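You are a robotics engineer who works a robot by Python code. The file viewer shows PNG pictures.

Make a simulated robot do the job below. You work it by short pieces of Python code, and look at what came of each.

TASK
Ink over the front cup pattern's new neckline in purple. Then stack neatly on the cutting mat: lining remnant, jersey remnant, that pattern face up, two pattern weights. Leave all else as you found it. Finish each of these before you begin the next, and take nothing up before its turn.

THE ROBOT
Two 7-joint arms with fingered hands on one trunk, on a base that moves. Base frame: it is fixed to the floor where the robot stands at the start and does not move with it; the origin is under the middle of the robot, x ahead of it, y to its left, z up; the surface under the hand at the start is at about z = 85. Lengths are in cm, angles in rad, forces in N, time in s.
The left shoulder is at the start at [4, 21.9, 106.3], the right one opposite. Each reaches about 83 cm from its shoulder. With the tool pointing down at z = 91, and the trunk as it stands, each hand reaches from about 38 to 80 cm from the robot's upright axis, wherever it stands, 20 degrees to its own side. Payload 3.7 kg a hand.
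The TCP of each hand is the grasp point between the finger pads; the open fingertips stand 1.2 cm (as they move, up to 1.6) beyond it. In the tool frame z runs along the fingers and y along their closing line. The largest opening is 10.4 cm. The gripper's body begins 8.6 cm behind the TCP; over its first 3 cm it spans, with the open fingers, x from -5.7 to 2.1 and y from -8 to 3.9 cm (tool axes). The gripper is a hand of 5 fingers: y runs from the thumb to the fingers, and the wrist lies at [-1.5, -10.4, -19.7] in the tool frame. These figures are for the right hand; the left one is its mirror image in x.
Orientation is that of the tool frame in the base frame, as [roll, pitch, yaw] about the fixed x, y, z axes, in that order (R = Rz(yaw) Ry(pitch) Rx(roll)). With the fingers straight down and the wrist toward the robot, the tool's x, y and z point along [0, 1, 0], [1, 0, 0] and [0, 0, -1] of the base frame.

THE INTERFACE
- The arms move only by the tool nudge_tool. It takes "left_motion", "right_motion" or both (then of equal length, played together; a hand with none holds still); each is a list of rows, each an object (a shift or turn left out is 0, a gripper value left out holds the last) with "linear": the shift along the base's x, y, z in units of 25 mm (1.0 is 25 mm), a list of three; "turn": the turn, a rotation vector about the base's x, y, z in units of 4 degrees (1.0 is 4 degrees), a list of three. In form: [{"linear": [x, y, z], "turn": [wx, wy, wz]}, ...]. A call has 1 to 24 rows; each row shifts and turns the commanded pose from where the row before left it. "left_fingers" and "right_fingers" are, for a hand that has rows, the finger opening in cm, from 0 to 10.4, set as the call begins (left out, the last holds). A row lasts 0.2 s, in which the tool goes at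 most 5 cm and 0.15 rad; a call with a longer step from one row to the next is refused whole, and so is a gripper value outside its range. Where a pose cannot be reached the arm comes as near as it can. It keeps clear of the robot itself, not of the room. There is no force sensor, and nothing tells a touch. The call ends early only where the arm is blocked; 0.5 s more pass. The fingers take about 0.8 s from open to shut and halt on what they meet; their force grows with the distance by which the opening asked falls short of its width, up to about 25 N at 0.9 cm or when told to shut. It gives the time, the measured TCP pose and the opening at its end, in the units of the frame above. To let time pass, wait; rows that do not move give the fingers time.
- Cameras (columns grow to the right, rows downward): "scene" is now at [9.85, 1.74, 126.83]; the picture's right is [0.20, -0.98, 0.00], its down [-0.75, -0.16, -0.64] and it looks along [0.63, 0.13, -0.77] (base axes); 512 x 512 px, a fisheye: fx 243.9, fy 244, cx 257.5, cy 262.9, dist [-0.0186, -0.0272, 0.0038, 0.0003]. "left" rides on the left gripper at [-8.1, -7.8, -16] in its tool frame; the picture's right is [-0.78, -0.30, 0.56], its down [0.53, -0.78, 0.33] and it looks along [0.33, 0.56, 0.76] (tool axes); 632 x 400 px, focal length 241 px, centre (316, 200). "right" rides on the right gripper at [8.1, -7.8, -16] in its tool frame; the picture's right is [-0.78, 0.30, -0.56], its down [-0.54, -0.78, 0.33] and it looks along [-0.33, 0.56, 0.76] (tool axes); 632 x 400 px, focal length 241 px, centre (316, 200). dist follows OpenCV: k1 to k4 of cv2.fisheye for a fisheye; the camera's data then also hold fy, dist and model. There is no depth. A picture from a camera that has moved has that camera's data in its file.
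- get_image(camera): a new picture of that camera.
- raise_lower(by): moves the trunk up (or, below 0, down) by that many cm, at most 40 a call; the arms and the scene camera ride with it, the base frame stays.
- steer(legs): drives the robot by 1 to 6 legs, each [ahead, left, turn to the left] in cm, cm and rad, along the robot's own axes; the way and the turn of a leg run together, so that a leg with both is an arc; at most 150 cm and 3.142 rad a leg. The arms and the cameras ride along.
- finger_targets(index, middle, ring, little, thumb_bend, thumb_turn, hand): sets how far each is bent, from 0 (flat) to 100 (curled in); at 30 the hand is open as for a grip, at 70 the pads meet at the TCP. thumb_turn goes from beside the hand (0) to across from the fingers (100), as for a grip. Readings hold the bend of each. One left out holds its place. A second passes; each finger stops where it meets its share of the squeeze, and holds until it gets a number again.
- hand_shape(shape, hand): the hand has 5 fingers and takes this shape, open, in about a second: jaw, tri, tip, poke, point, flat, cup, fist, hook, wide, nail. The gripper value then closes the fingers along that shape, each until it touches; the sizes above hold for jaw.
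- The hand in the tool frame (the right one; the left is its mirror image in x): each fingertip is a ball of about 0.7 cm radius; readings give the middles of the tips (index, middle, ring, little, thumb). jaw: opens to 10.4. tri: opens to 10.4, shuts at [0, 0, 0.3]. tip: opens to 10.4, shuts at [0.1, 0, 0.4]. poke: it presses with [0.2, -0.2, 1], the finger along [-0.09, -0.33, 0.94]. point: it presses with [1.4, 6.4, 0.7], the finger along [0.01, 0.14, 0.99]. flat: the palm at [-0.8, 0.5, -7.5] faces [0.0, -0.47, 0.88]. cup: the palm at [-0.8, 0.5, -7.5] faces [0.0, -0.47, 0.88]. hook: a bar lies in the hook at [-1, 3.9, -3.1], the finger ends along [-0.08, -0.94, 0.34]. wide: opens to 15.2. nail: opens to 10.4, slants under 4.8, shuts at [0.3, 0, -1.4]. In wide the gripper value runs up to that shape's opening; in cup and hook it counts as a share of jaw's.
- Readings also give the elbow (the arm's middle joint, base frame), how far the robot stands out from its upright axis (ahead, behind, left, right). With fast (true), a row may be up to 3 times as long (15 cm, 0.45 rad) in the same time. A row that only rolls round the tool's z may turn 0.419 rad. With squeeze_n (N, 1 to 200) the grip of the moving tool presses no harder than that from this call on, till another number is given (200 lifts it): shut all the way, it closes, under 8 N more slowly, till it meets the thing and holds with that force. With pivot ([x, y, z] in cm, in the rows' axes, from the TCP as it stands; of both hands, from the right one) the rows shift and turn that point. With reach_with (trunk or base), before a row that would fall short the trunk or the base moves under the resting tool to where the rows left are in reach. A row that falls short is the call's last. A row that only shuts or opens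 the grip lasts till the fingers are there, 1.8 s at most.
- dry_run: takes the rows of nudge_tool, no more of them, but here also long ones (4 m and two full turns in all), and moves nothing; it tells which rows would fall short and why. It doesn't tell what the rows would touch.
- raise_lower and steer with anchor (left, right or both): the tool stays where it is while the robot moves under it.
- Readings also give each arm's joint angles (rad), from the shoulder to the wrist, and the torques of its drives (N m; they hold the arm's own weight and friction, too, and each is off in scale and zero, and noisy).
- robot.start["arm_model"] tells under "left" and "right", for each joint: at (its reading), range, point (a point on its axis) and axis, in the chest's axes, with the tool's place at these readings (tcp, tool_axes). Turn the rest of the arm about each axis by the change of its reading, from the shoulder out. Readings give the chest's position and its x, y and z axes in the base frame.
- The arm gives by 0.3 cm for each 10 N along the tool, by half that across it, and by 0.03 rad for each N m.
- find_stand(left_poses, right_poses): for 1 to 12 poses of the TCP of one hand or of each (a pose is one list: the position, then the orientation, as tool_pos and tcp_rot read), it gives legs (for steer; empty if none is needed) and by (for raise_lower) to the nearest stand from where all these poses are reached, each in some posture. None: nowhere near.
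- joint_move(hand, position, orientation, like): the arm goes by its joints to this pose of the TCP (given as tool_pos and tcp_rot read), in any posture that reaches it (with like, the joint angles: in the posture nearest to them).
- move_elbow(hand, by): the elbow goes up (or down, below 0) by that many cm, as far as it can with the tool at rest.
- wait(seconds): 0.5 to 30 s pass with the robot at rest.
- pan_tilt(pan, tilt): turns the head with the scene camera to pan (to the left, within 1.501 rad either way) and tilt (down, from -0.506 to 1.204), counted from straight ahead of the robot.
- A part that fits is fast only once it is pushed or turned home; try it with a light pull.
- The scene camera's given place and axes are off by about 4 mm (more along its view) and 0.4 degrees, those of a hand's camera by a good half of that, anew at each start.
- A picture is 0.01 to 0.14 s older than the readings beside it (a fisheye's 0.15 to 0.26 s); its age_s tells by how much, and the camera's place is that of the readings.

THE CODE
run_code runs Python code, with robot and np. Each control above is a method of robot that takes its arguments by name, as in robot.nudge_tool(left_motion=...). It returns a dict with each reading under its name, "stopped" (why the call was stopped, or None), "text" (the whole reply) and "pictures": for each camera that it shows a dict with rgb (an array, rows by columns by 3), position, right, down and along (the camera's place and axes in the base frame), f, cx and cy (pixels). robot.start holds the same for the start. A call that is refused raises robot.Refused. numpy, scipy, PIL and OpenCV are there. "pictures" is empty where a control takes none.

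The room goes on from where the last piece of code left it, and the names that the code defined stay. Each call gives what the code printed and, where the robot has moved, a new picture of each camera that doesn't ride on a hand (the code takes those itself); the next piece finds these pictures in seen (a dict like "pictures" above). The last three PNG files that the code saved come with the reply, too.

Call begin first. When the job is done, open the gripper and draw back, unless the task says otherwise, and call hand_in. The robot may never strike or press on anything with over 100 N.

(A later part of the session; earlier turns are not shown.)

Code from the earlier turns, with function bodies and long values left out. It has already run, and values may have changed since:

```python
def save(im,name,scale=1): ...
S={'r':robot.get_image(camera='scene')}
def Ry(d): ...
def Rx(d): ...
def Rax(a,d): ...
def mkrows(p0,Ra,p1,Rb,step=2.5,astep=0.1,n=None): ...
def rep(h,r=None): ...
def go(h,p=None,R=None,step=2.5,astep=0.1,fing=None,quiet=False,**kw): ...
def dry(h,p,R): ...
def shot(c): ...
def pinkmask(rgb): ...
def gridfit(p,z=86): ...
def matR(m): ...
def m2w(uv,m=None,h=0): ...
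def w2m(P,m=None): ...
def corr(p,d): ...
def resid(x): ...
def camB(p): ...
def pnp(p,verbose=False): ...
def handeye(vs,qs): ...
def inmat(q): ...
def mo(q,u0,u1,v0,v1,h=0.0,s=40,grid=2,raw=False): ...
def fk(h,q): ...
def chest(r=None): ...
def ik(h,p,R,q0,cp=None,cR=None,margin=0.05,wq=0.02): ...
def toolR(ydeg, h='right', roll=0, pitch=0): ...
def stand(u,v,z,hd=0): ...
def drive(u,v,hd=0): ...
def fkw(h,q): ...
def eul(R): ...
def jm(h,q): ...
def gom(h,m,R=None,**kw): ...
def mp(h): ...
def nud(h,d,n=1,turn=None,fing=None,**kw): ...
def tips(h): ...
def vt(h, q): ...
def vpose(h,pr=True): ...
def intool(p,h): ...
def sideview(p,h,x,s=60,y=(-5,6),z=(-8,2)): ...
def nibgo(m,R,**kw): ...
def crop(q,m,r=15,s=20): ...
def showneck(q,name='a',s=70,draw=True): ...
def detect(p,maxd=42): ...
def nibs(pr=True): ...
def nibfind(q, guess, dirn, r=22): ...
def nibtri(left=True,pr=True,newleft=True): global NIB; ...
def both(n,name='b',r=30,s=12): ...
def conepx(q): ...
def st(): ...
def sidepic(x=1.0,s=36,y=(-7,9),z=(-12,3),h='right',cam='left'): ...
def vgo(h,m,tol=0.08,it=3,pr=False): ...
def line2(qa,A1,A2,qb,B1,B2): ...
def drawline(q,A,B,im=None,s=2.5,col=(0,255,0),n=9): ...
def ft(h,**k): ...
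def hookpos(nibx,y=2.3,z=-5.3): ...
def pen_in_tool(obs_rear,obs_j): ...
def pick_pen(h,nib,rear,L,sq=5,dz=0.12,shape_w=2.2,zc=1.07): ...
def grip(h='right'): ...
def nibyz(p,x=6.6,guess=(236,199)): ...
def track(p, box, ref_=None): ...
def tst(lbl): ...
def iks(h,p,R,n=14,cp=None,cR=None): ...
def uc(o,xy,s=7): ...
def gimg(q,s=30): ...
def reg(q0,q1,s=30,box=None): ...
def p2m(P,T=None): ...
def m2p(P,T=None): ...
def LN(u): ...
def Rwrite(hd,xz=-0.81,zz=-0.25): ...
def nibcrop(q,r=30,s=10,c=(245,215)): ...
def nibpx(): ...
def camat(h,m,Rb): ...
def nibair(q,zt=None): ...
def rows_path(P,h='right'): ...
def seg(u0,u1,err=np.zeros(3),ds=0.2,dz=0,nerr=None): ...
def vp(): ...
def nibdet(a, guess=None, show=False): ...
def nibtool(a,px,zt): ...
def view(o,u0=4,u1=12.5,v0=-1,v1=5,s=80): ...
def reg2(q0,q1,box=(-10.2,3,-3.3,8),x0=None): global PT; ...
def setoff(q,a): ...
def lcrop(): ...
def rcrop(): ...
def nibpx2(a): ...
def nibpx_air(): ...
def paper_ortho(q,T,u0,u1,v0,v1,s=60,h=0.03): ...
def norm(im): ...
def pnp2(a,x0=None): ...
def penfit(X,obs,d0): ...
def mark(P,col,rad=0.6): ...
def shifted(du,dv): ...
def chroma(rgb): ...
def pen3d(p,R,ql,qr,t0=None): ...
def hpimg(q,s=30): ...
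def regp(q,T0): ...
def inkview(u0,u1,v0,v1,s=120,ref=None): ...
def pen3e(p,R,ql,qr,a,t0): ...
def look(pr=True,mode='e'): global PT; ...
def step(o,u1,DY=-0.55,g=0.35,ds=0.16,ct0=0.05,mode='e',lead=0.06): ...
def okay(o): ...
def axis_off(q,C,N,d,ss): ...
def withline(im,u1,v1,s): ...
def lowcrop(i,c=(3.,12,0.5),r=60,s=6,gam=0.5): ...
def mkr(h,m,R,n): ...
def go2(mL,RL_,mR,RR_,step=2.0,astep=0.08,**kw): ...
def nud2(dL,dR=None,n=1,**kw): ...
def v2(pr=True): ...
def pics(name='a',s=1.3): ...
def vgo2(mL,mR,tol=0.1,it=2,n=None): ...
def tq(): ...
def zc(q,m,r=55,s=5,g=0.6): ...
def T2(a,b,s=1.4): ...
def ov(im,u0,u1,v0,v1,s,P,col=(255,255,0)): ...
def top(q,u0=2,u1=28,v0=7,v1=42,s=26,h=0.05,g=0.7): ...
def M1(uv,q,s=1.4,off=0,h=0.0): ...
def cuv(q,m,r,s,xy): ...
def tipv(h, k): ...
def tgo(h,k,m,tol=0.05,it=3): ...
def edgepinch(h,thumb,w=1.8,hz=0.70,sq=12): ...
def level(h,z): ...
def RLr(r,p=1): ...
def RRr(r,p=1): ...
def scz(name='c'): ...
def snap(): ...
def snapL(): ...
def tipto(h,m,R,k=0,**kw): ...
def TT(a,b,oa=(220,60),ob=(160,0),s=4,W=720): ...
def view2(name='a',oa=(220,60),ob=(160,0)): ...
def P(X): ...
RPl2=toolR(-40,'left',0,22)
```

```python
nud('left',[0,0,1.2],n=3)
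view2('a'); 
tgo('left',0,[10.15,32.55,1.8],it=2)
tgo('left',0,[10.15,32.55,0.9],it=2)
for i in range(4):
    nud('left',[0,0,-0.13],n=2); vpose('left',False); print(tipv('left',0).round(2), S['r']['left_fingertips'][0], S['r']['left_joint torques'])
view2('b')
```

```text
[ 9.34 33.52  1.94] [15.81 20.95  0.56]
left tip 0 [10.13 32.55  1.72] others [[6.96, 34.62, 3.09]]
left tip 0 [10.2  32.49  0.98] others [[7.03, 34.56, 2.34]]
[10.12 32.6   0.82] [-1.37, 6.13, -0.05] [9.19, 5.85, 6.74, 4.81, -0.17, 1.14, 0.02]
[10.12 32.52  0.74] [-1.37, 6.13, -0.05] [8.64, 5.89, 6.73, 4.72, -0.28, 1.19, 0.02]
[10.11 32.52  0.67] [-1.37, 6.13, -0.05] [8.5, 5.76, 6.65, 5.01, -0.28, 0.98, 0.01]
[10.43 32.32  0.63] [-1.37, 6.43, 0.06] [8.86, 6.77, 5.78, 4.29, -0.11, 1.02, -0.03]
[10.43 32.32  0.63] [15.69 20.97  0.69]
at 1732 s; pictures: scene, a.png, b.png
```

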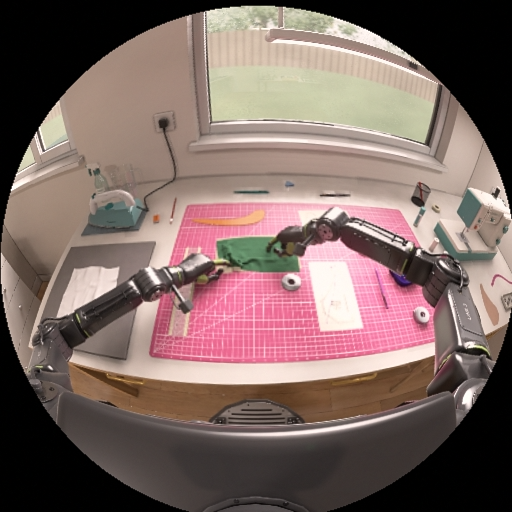

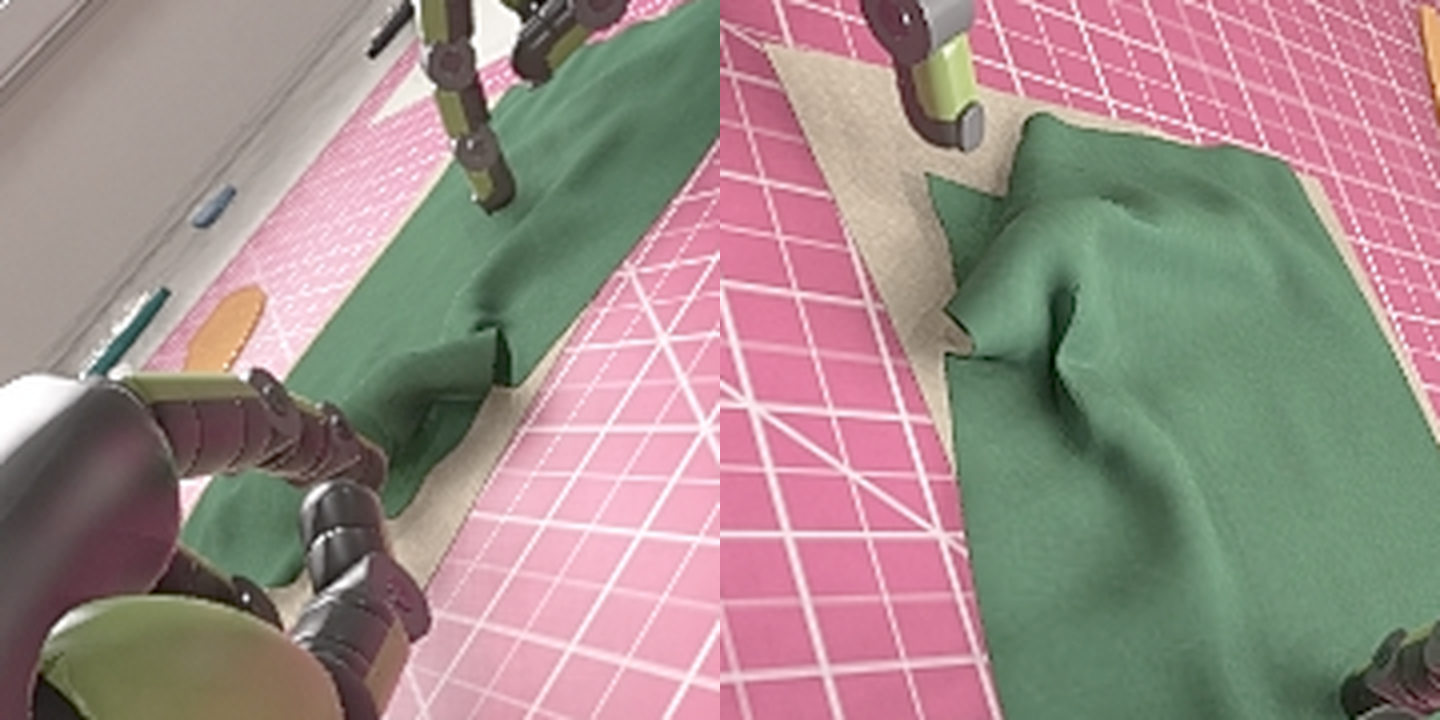

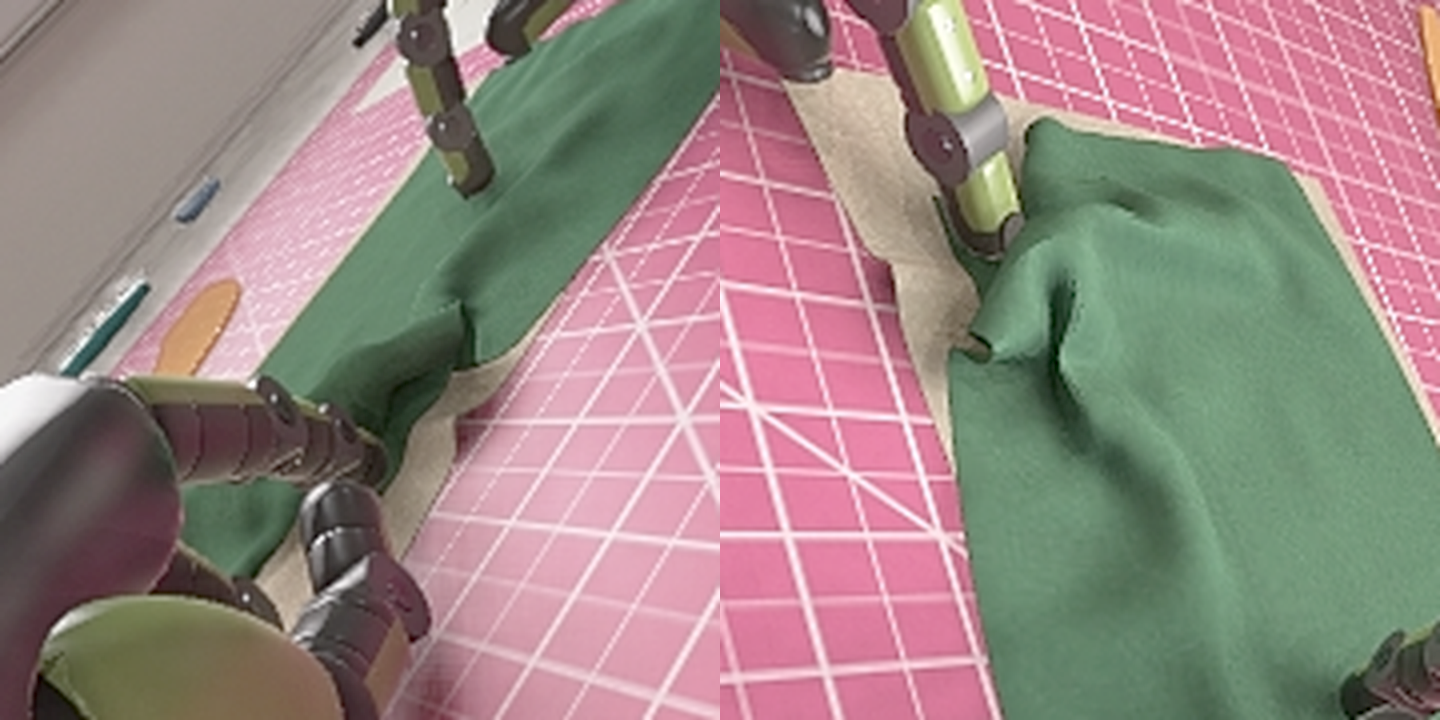

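```python
nud('left',[-0.65,1.1,-0.03],n=4); view2('a'); print(S['r']['left_fingertips'][0])
```

```text
[ 9.67 33.4   0.59] [15.7  20.95  0.61]
[-1.39, 6.48, 0.0]
at 1733 s; pictures: scene, a.png
```

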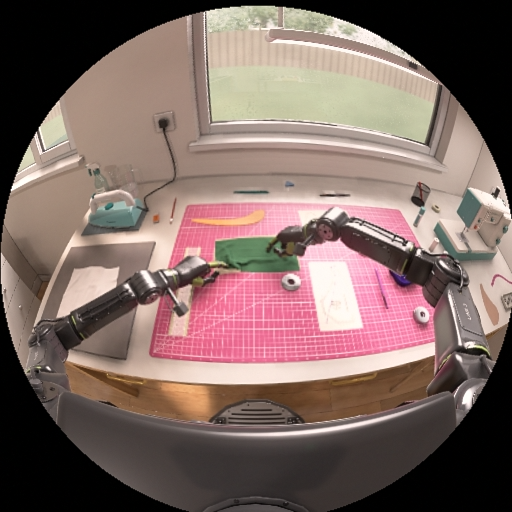

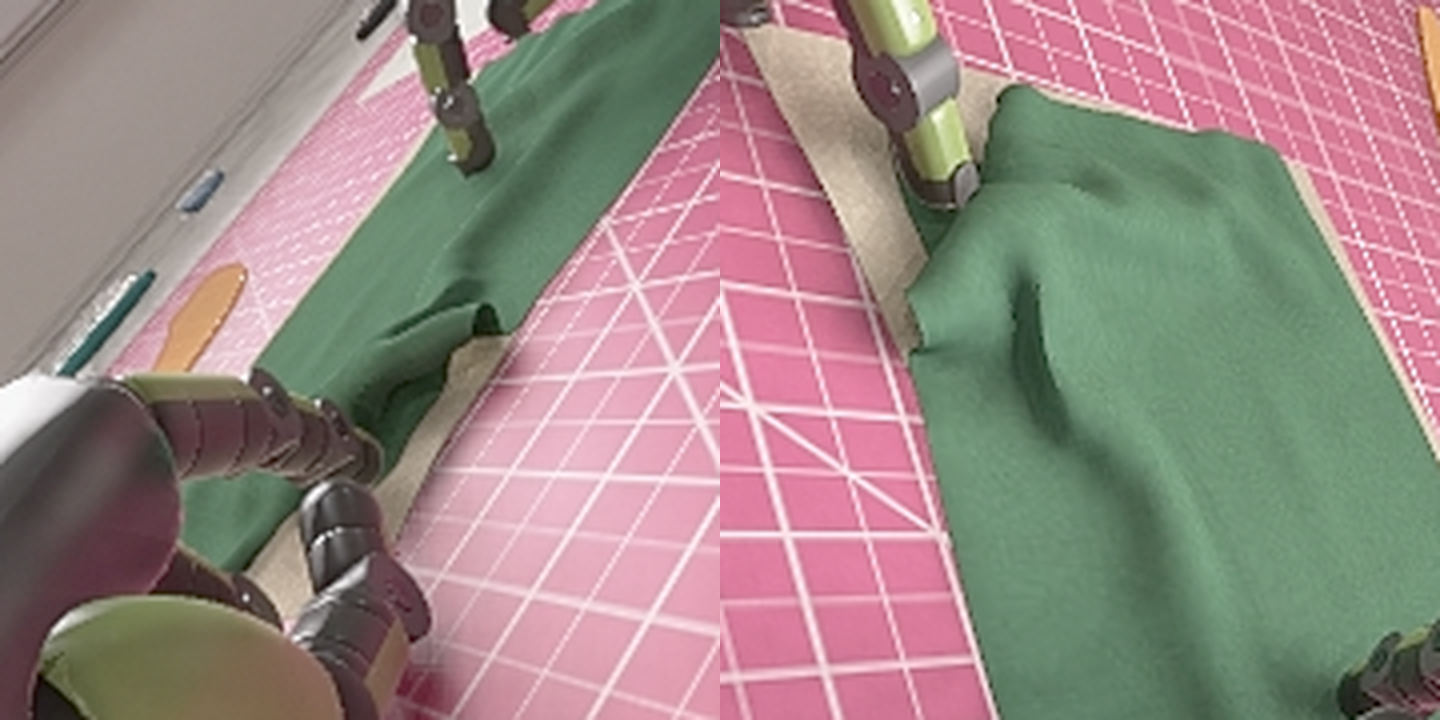

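```python
save(np.hstack([top(S['qright']),top(S['qleft'])]),'a',1)
```

```text
at 1733 s; pictures: a.png
```

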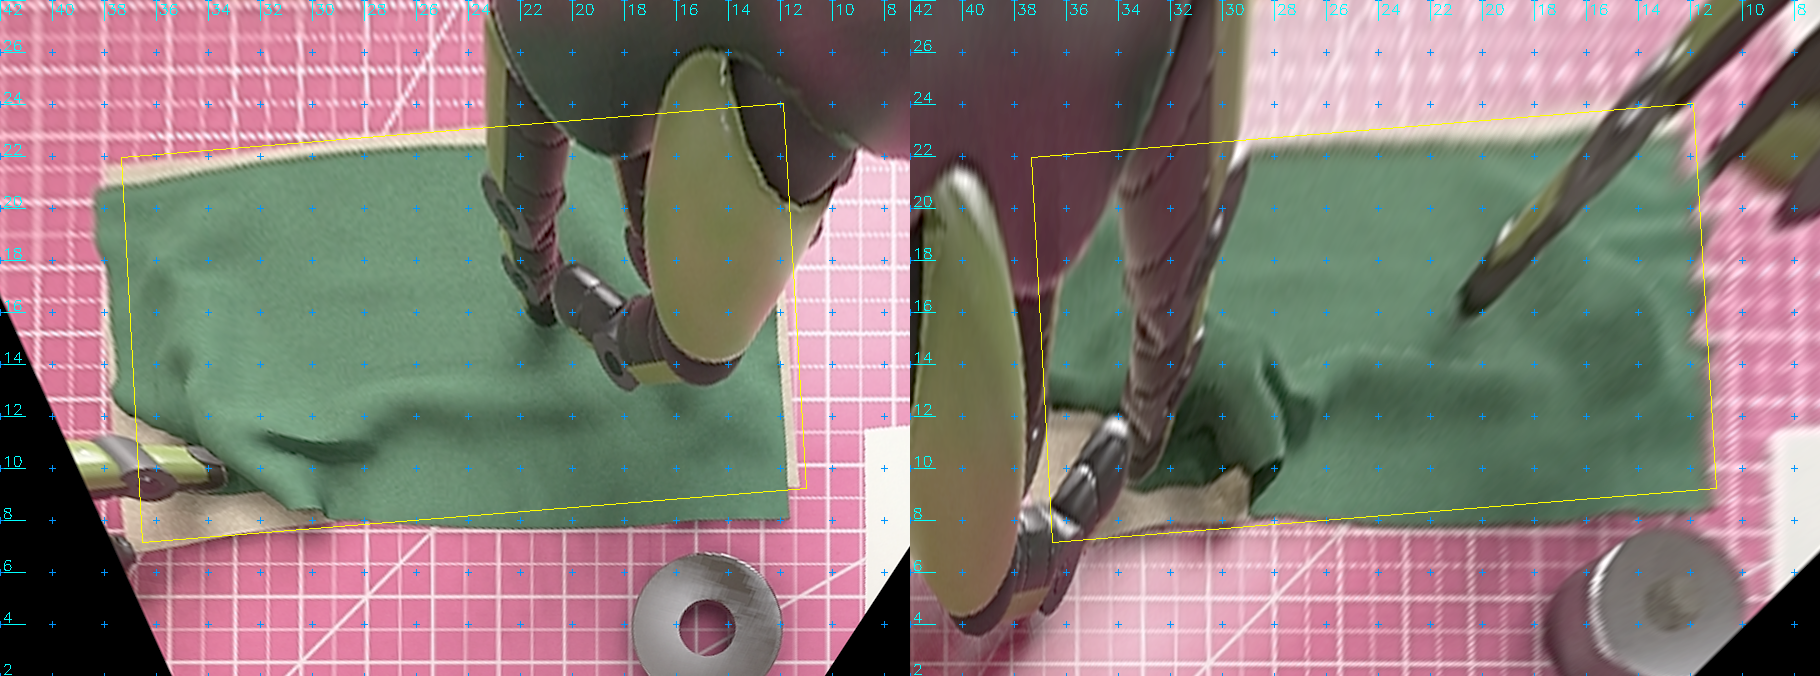

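```python
nud('right',[0,0,-0.15],n=2); vpose('right',False); print(tipv('right',0).round(2),S['r']['right_fingertips'][0],S['r']['right_joint torques'])
nud('left',[-0.55,1.1,0.05],n=4); view2('b'); print(S['r']['left_fingertips'][0])
save(top(S['qright']),'a',1)
```

```text
[15.69 21.06  0.54] [1.42, 6.28, 0.02] [10.56, 0.08, 4.98, -0.71, -0.05, 0.13, -0.26]
[ 8.83 34.7   0.72] [15.68 21.07  0.54]
[-1.33, 6.17, -0.02]
at 1737 s; pictures: scene, b.png, a.png
```

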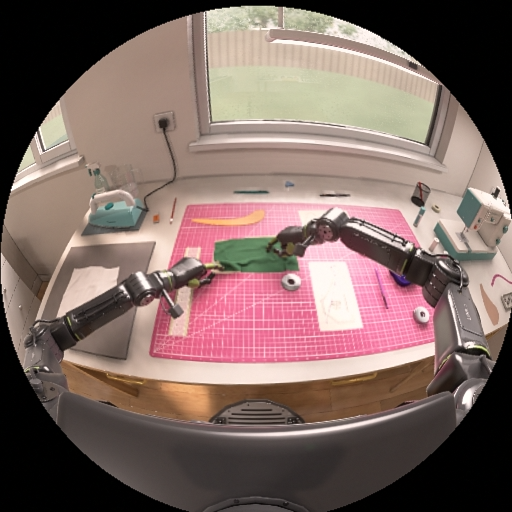

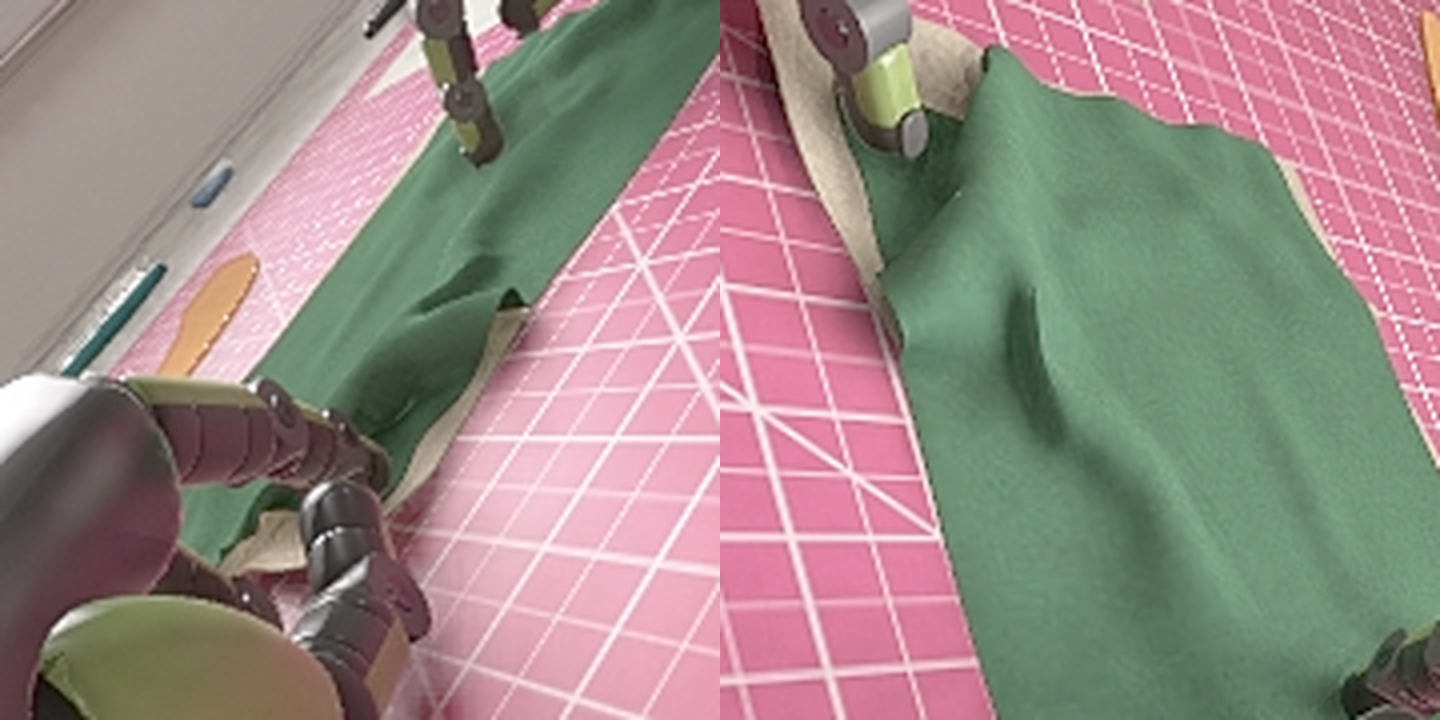

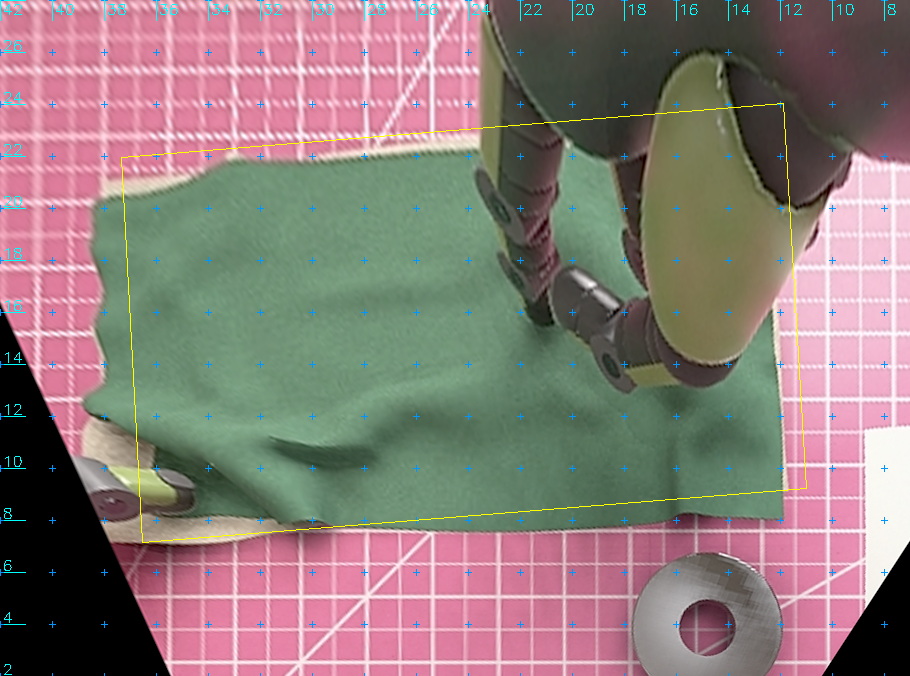

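```python
nud('left',[0,0,0.6],n=3); nud('left',[0,0,3],n=3); view2('b')
save(np.hstack([top(S['qright']),top(S['qleft'])]),'a',1)
```

```text
[ 8.94 34.66  4.16] [15.62 21.05  0.51]
at 1741 s; pictures: scene, b.png, a.png
```

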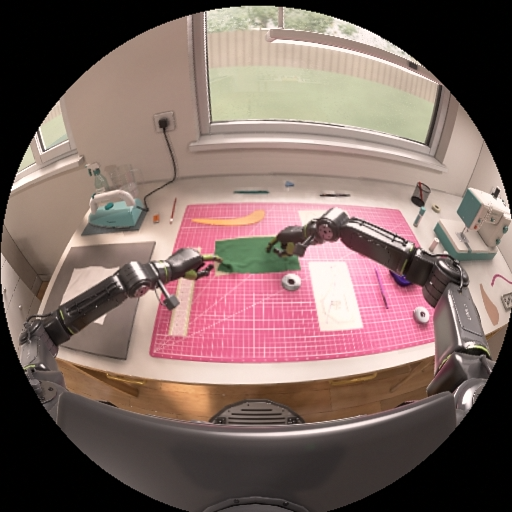

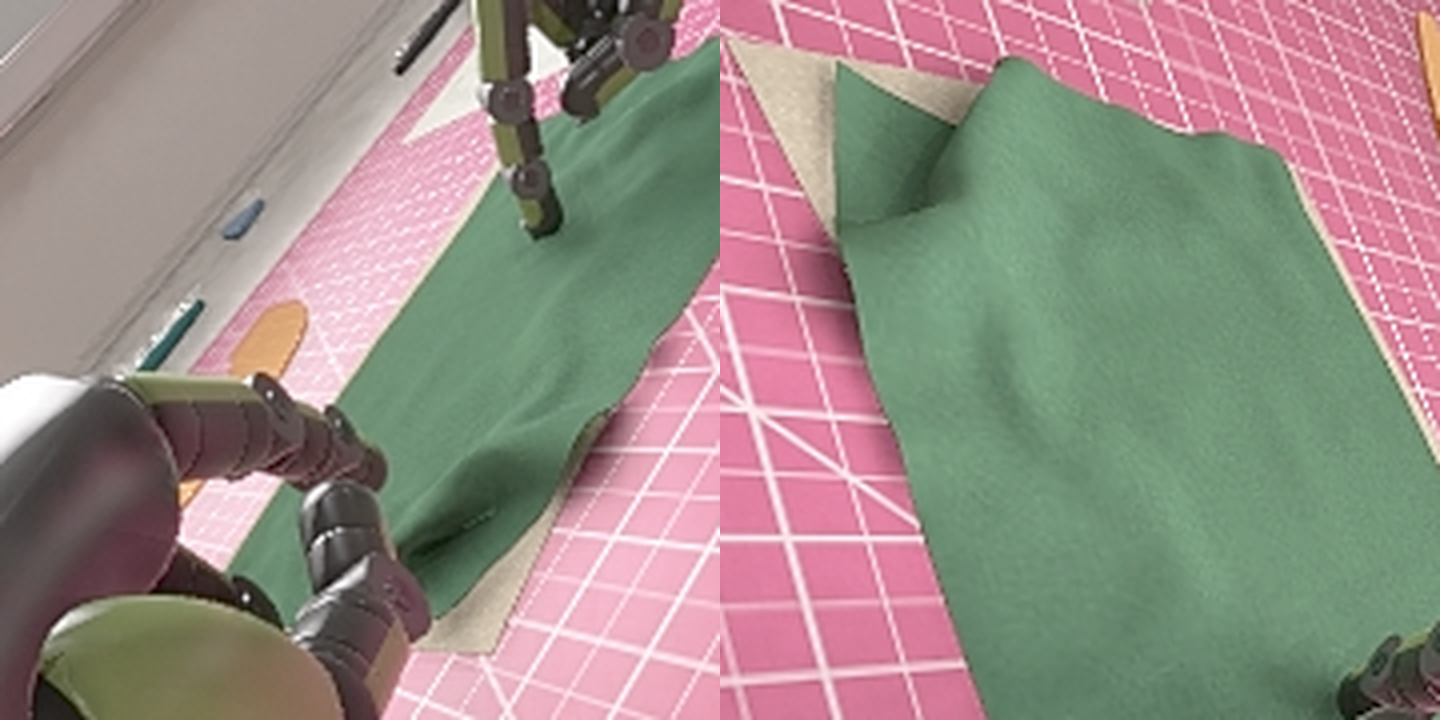

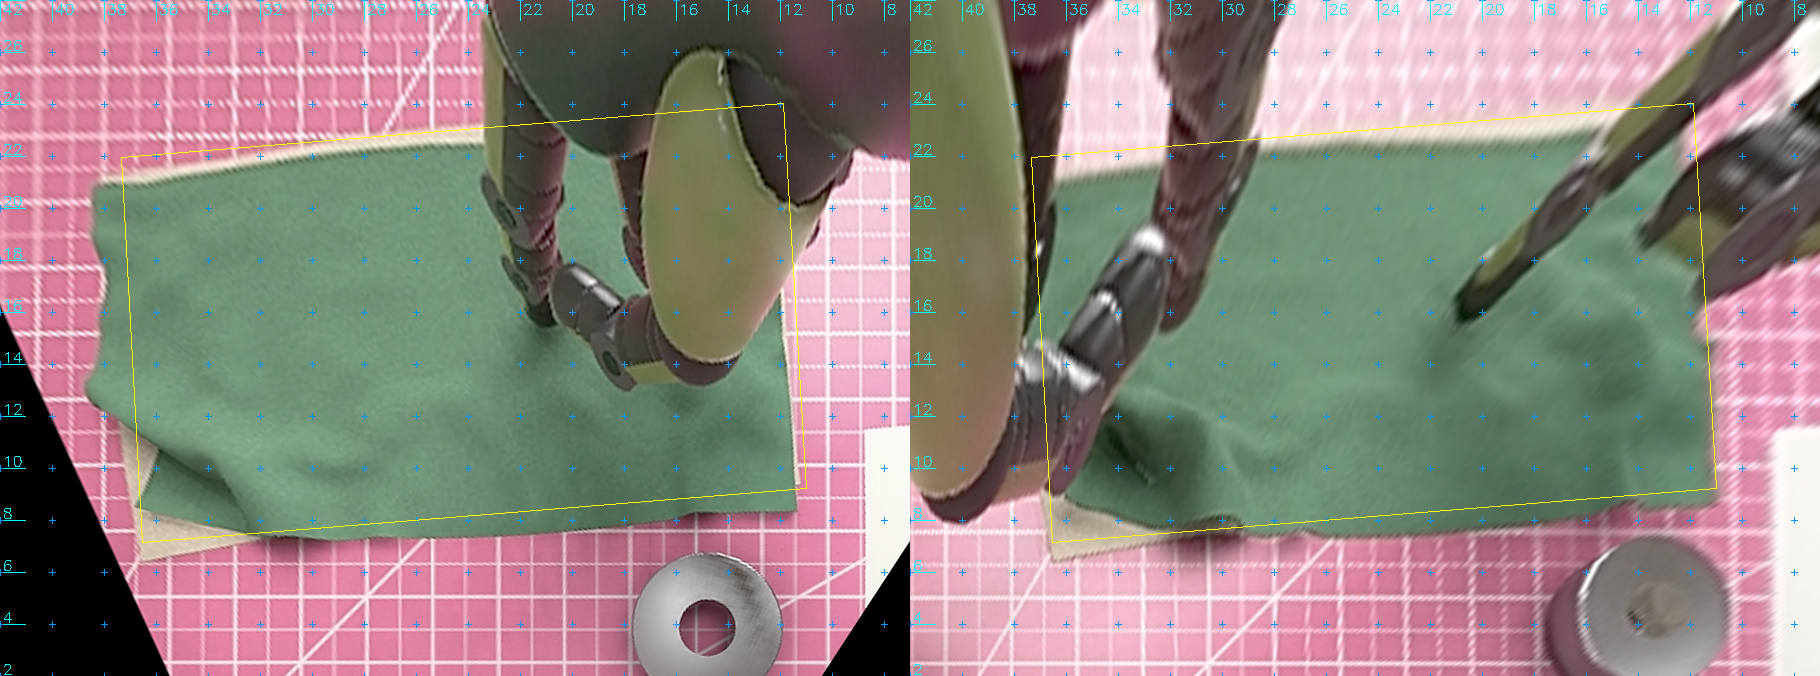

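```python
nud('right',[0,0,0.6],n=3); nud('right',[0,0,4],n=3)
vpose('right',False); save(top(S['qright']),'a',1)
RPr2=toolR(70,'right',0,10)
tipto('right',[18.5,33.5,4.5],RPr2); vpose('right',False); vpose('left',False)
print(tipv('right',0),S['r']['right_fingertips'][0]); pics('b',1.4)
```

```text
[18.46096995 33.54007342  4.32809326] [1.29, 6.31, 0.04]
at 1745 s; pictures: scene, a.png, b.png
```

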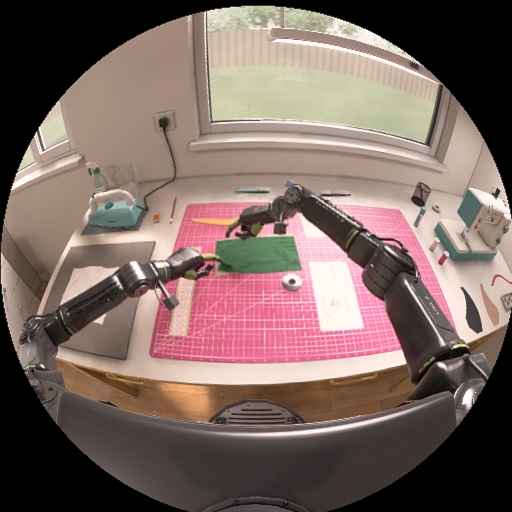

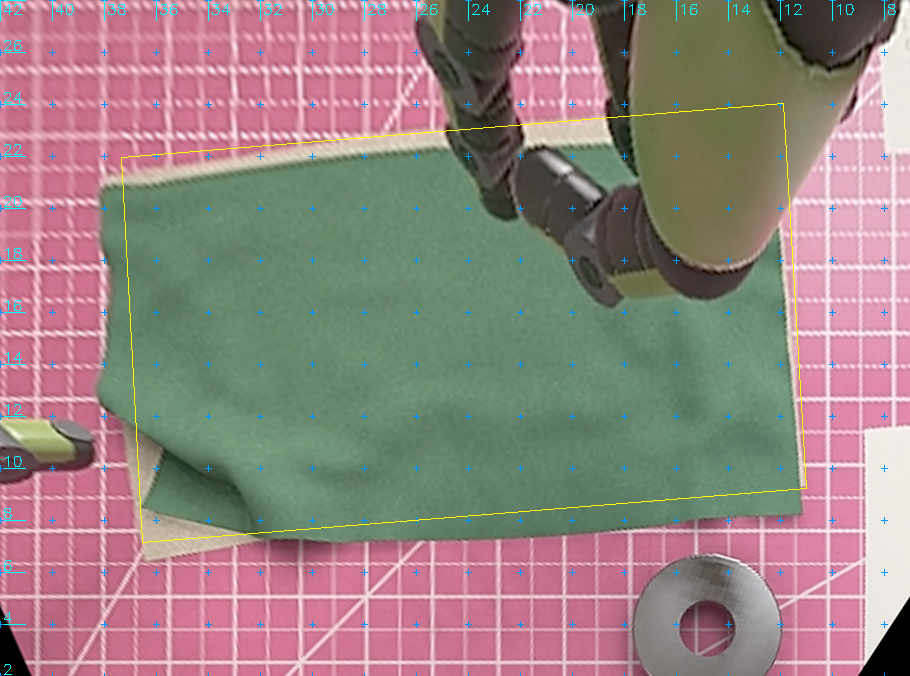

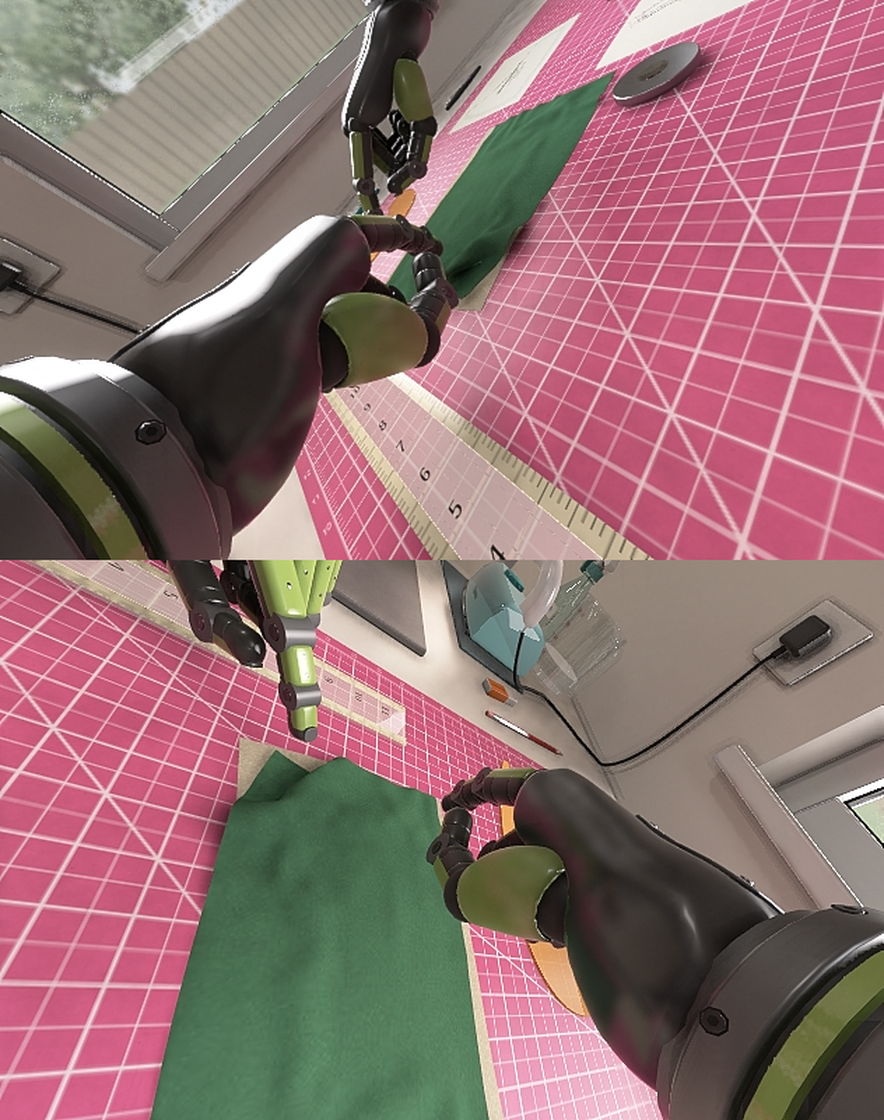

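```python
tgo('right',0,[18.5,34.0,1.3],it=2); tgo('right',0,[18.5,34.0,0.85],it=2)
for i in range(3):
    nud('right',[0,0,-0.13],n=2); vpose('right',False); print('R',tipv('right',0).round(2), S['r']['right_fingertips'][0], S['r']['right_joint torques'])
RPl3=toolR(-28,'left',0,22)
tipto('left',[9.0,35.4,3.0],RPl3); tgo('left',0,[9.0,35.4,1.6],it=2)
view2('a',ob=(140,90))
```

```text
right tip 0 [18.45 33.96  1.39] others [[16.79, 30.69, 3.48]]
right tip 0 [18.54 34.02  0.93] others [[16.88, 30.75, 3.02]]
R [18.48 33.91  0.81] [1.29, 6.31, 0.04] [14.15, -0.74, 3.9, 1.04, 0.78, 0.4, -0.07]
R [18.5  33.93  0.62] [1.29, 6.31, 0.04] [14.92, -1.81, 4.02, 0.76, 0.85, 0.35, -0.14]
R [18.53 34.03  0.57] [1.29, 6.31, 0.04] [13.91, -0.65, 3.76, 0.51, 0.65, 0.39, -0.04]
left tip 0 [ 8.95 35.39  1.61] others [[5.38, 36.83, 2.94]]
[ 8.95 35.39  1.61] [18.38 34.04  0.66]
at 1755 s; pictures: scene, a.png
```

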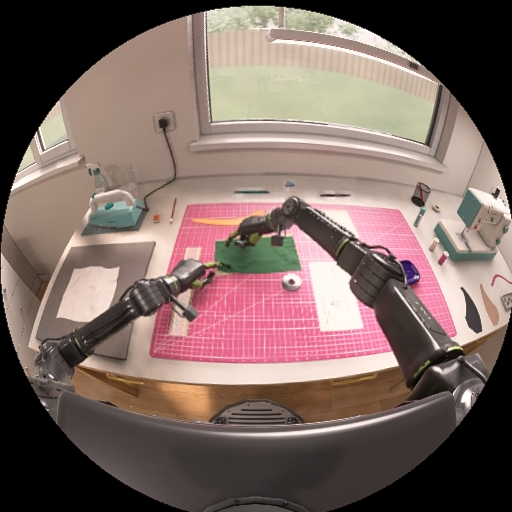

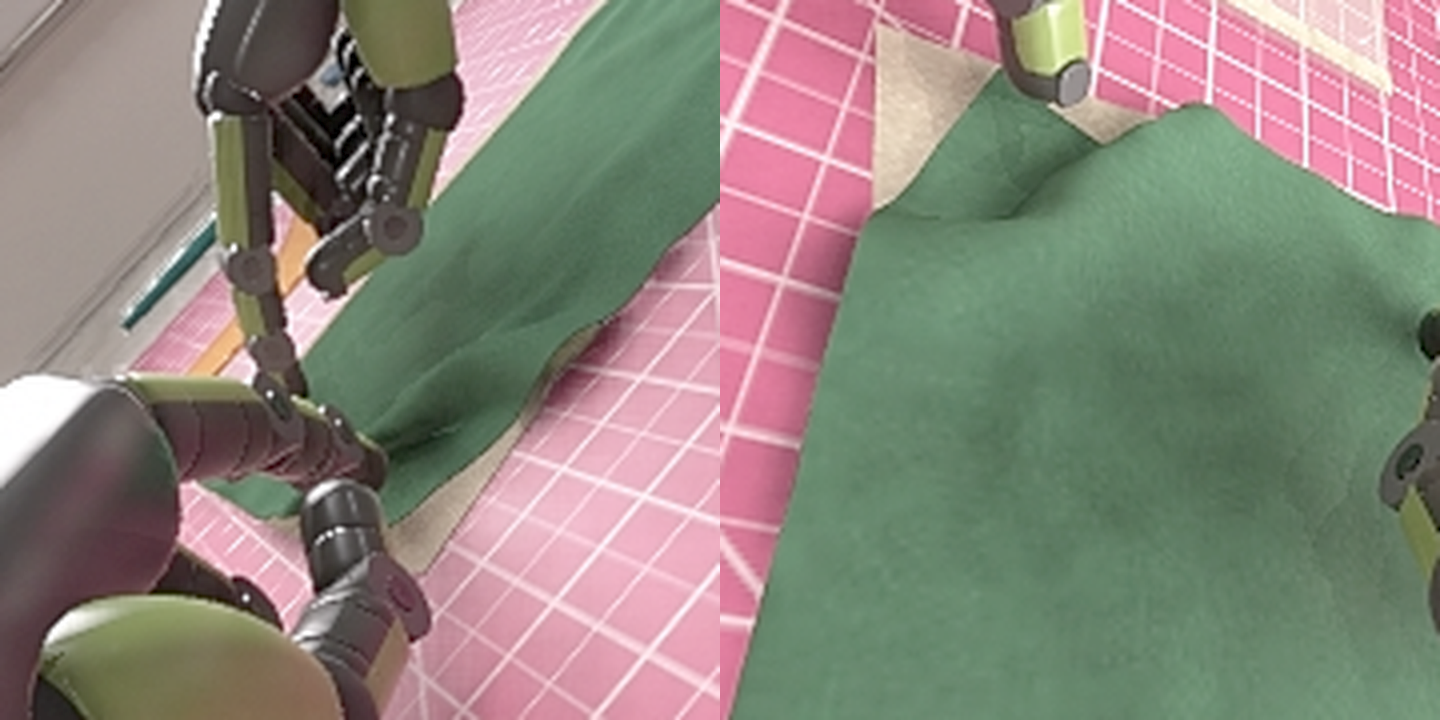

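```python
nud('right',[0,0,-0.2],n=2); vpose('right',False); print('R',tipv('right',0).round(2), S['r']['right_fingertips'][0], S['r']['right_joint torques'])
tgo('left',0,[8.85,35.3,0.95],it=2)
y0=S['r']['left_fingertips'][0][1]
for i in range(5):
    nud('left',[0,0,-0.13],n=2); vpose('left',False); print(tipv('left',0).round(2), S['r']['left_fingertips'][0], S['r']['left_joint torques'])
    if S['r']['left_fingertips'][0][1]>6.38 or tipv('left',0)[2]<0.6: break
view2('a',ob=(130,70))
nud('left',[-1.3,0.2,0],n=4); view2('b',ob=(130,70)); print(S['r']['left_fingertips'][0])
```

```text
R [18.35 33.97  0.56] [1.44, 6.31, 0.0] [13.17, -0.87, 3.08, 0.21, 0.3, 0.21, -0.17]
left tip 0 [ 8.78 35.38  0.91] others [[5.21, 36.82, 2.24]]
[ 9.02 35.24  0.75] [-1.41, 6.3, 0.0] [7.25, 6.68, 5.94, 5.91, -0.58, 0.92, 0.01]
[ 8.98 35.23  0.68] [-1.41, 6.3, 0.0] [6.9, 7.05, 5.37, 5.17, -0.42, 0.82, -0.01]
[ 9.17 35.05  0.62] [-1.48, 6.45, 0.0] [6.62, 7.13, 4.97, 4.51, -0.4, 0.48, -0.09]
[ 9.15 35.1   0.69] [18.31 33.87  0.52]
[ 7.72 35.46  0.7 ] [18.34 33.95  0.62]
[-1.42, 6.37, -0.05]
at 1766 s; pictures: scene, a.png, b.png
```

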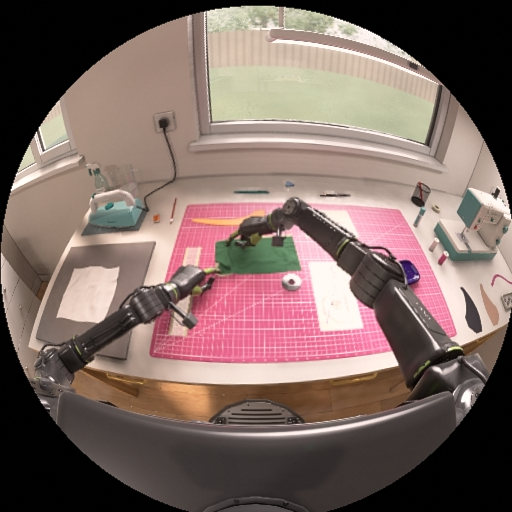

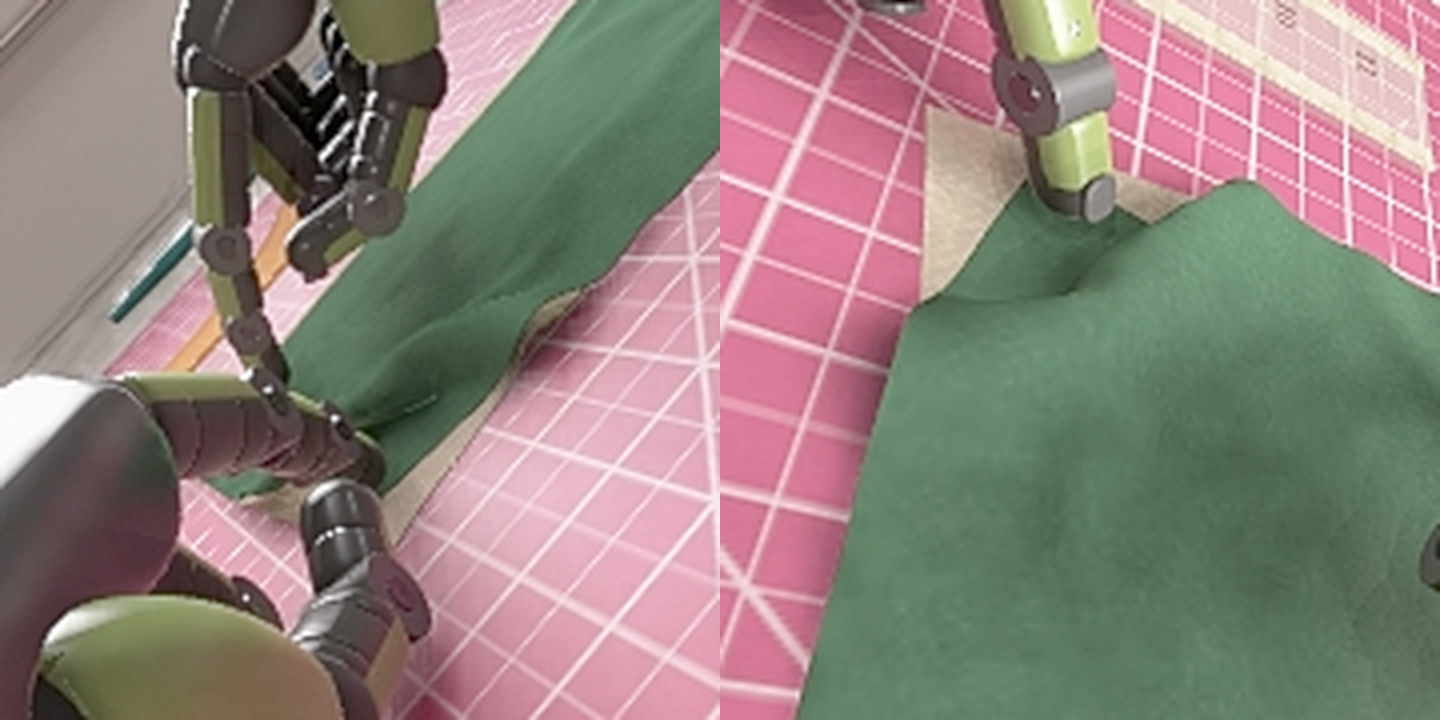

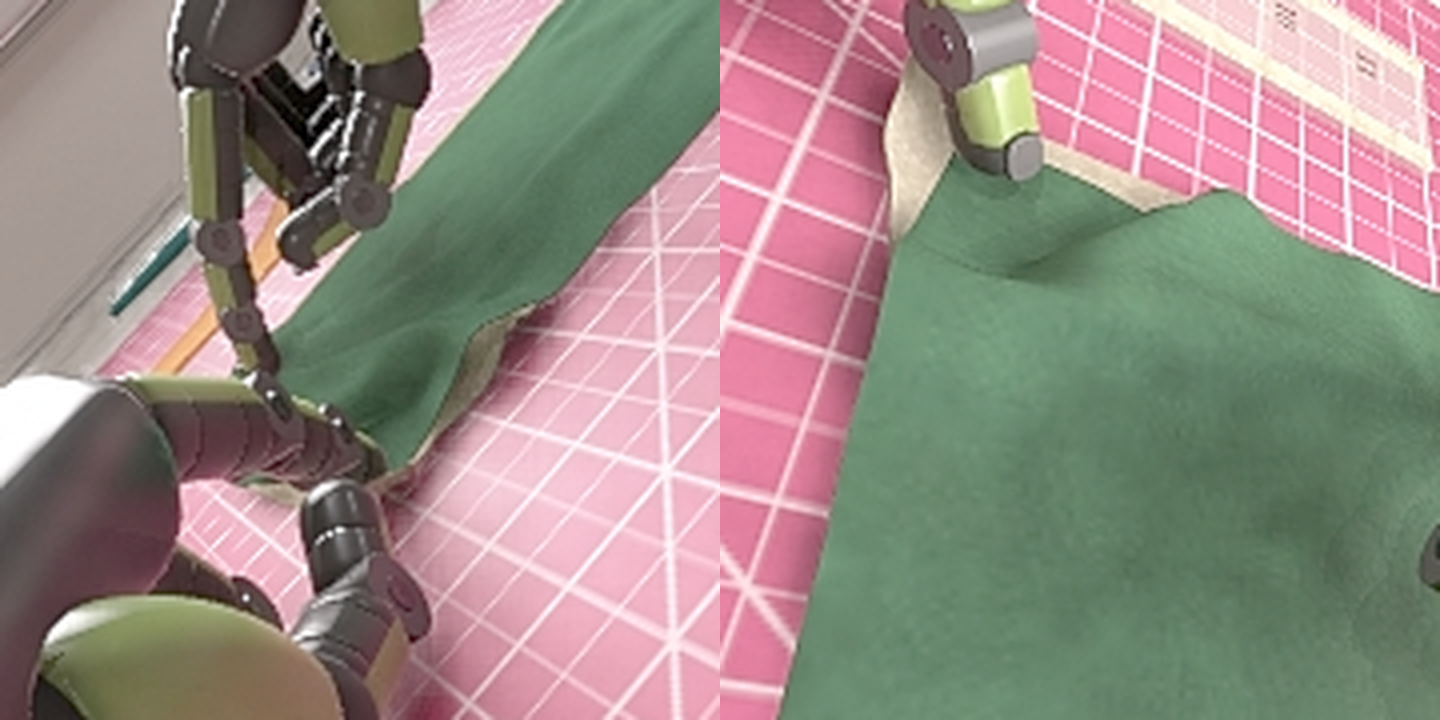

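```python
nud('left',[-0.8,0.35,0.0],n=4); view2('a',ob=(130,70)); print(S['r']['left_fingertips'][0])
nud('left',[0,0,0.6],n=3); nud('left',[0,0,3],n=3); view2('b',ob=(130,70))
save(top(S['qright']),'c',1)
```

```text
[ 6.75 35.98  0.6 ] [18.35 33.93  0.61]
[-1.37, 6.21, 0.01]
[ 6.92 36.03  4.13] [18.34 33.95  0.6 ]
at 1770 s; pictures: scene, a.png, b.png, c.png
```

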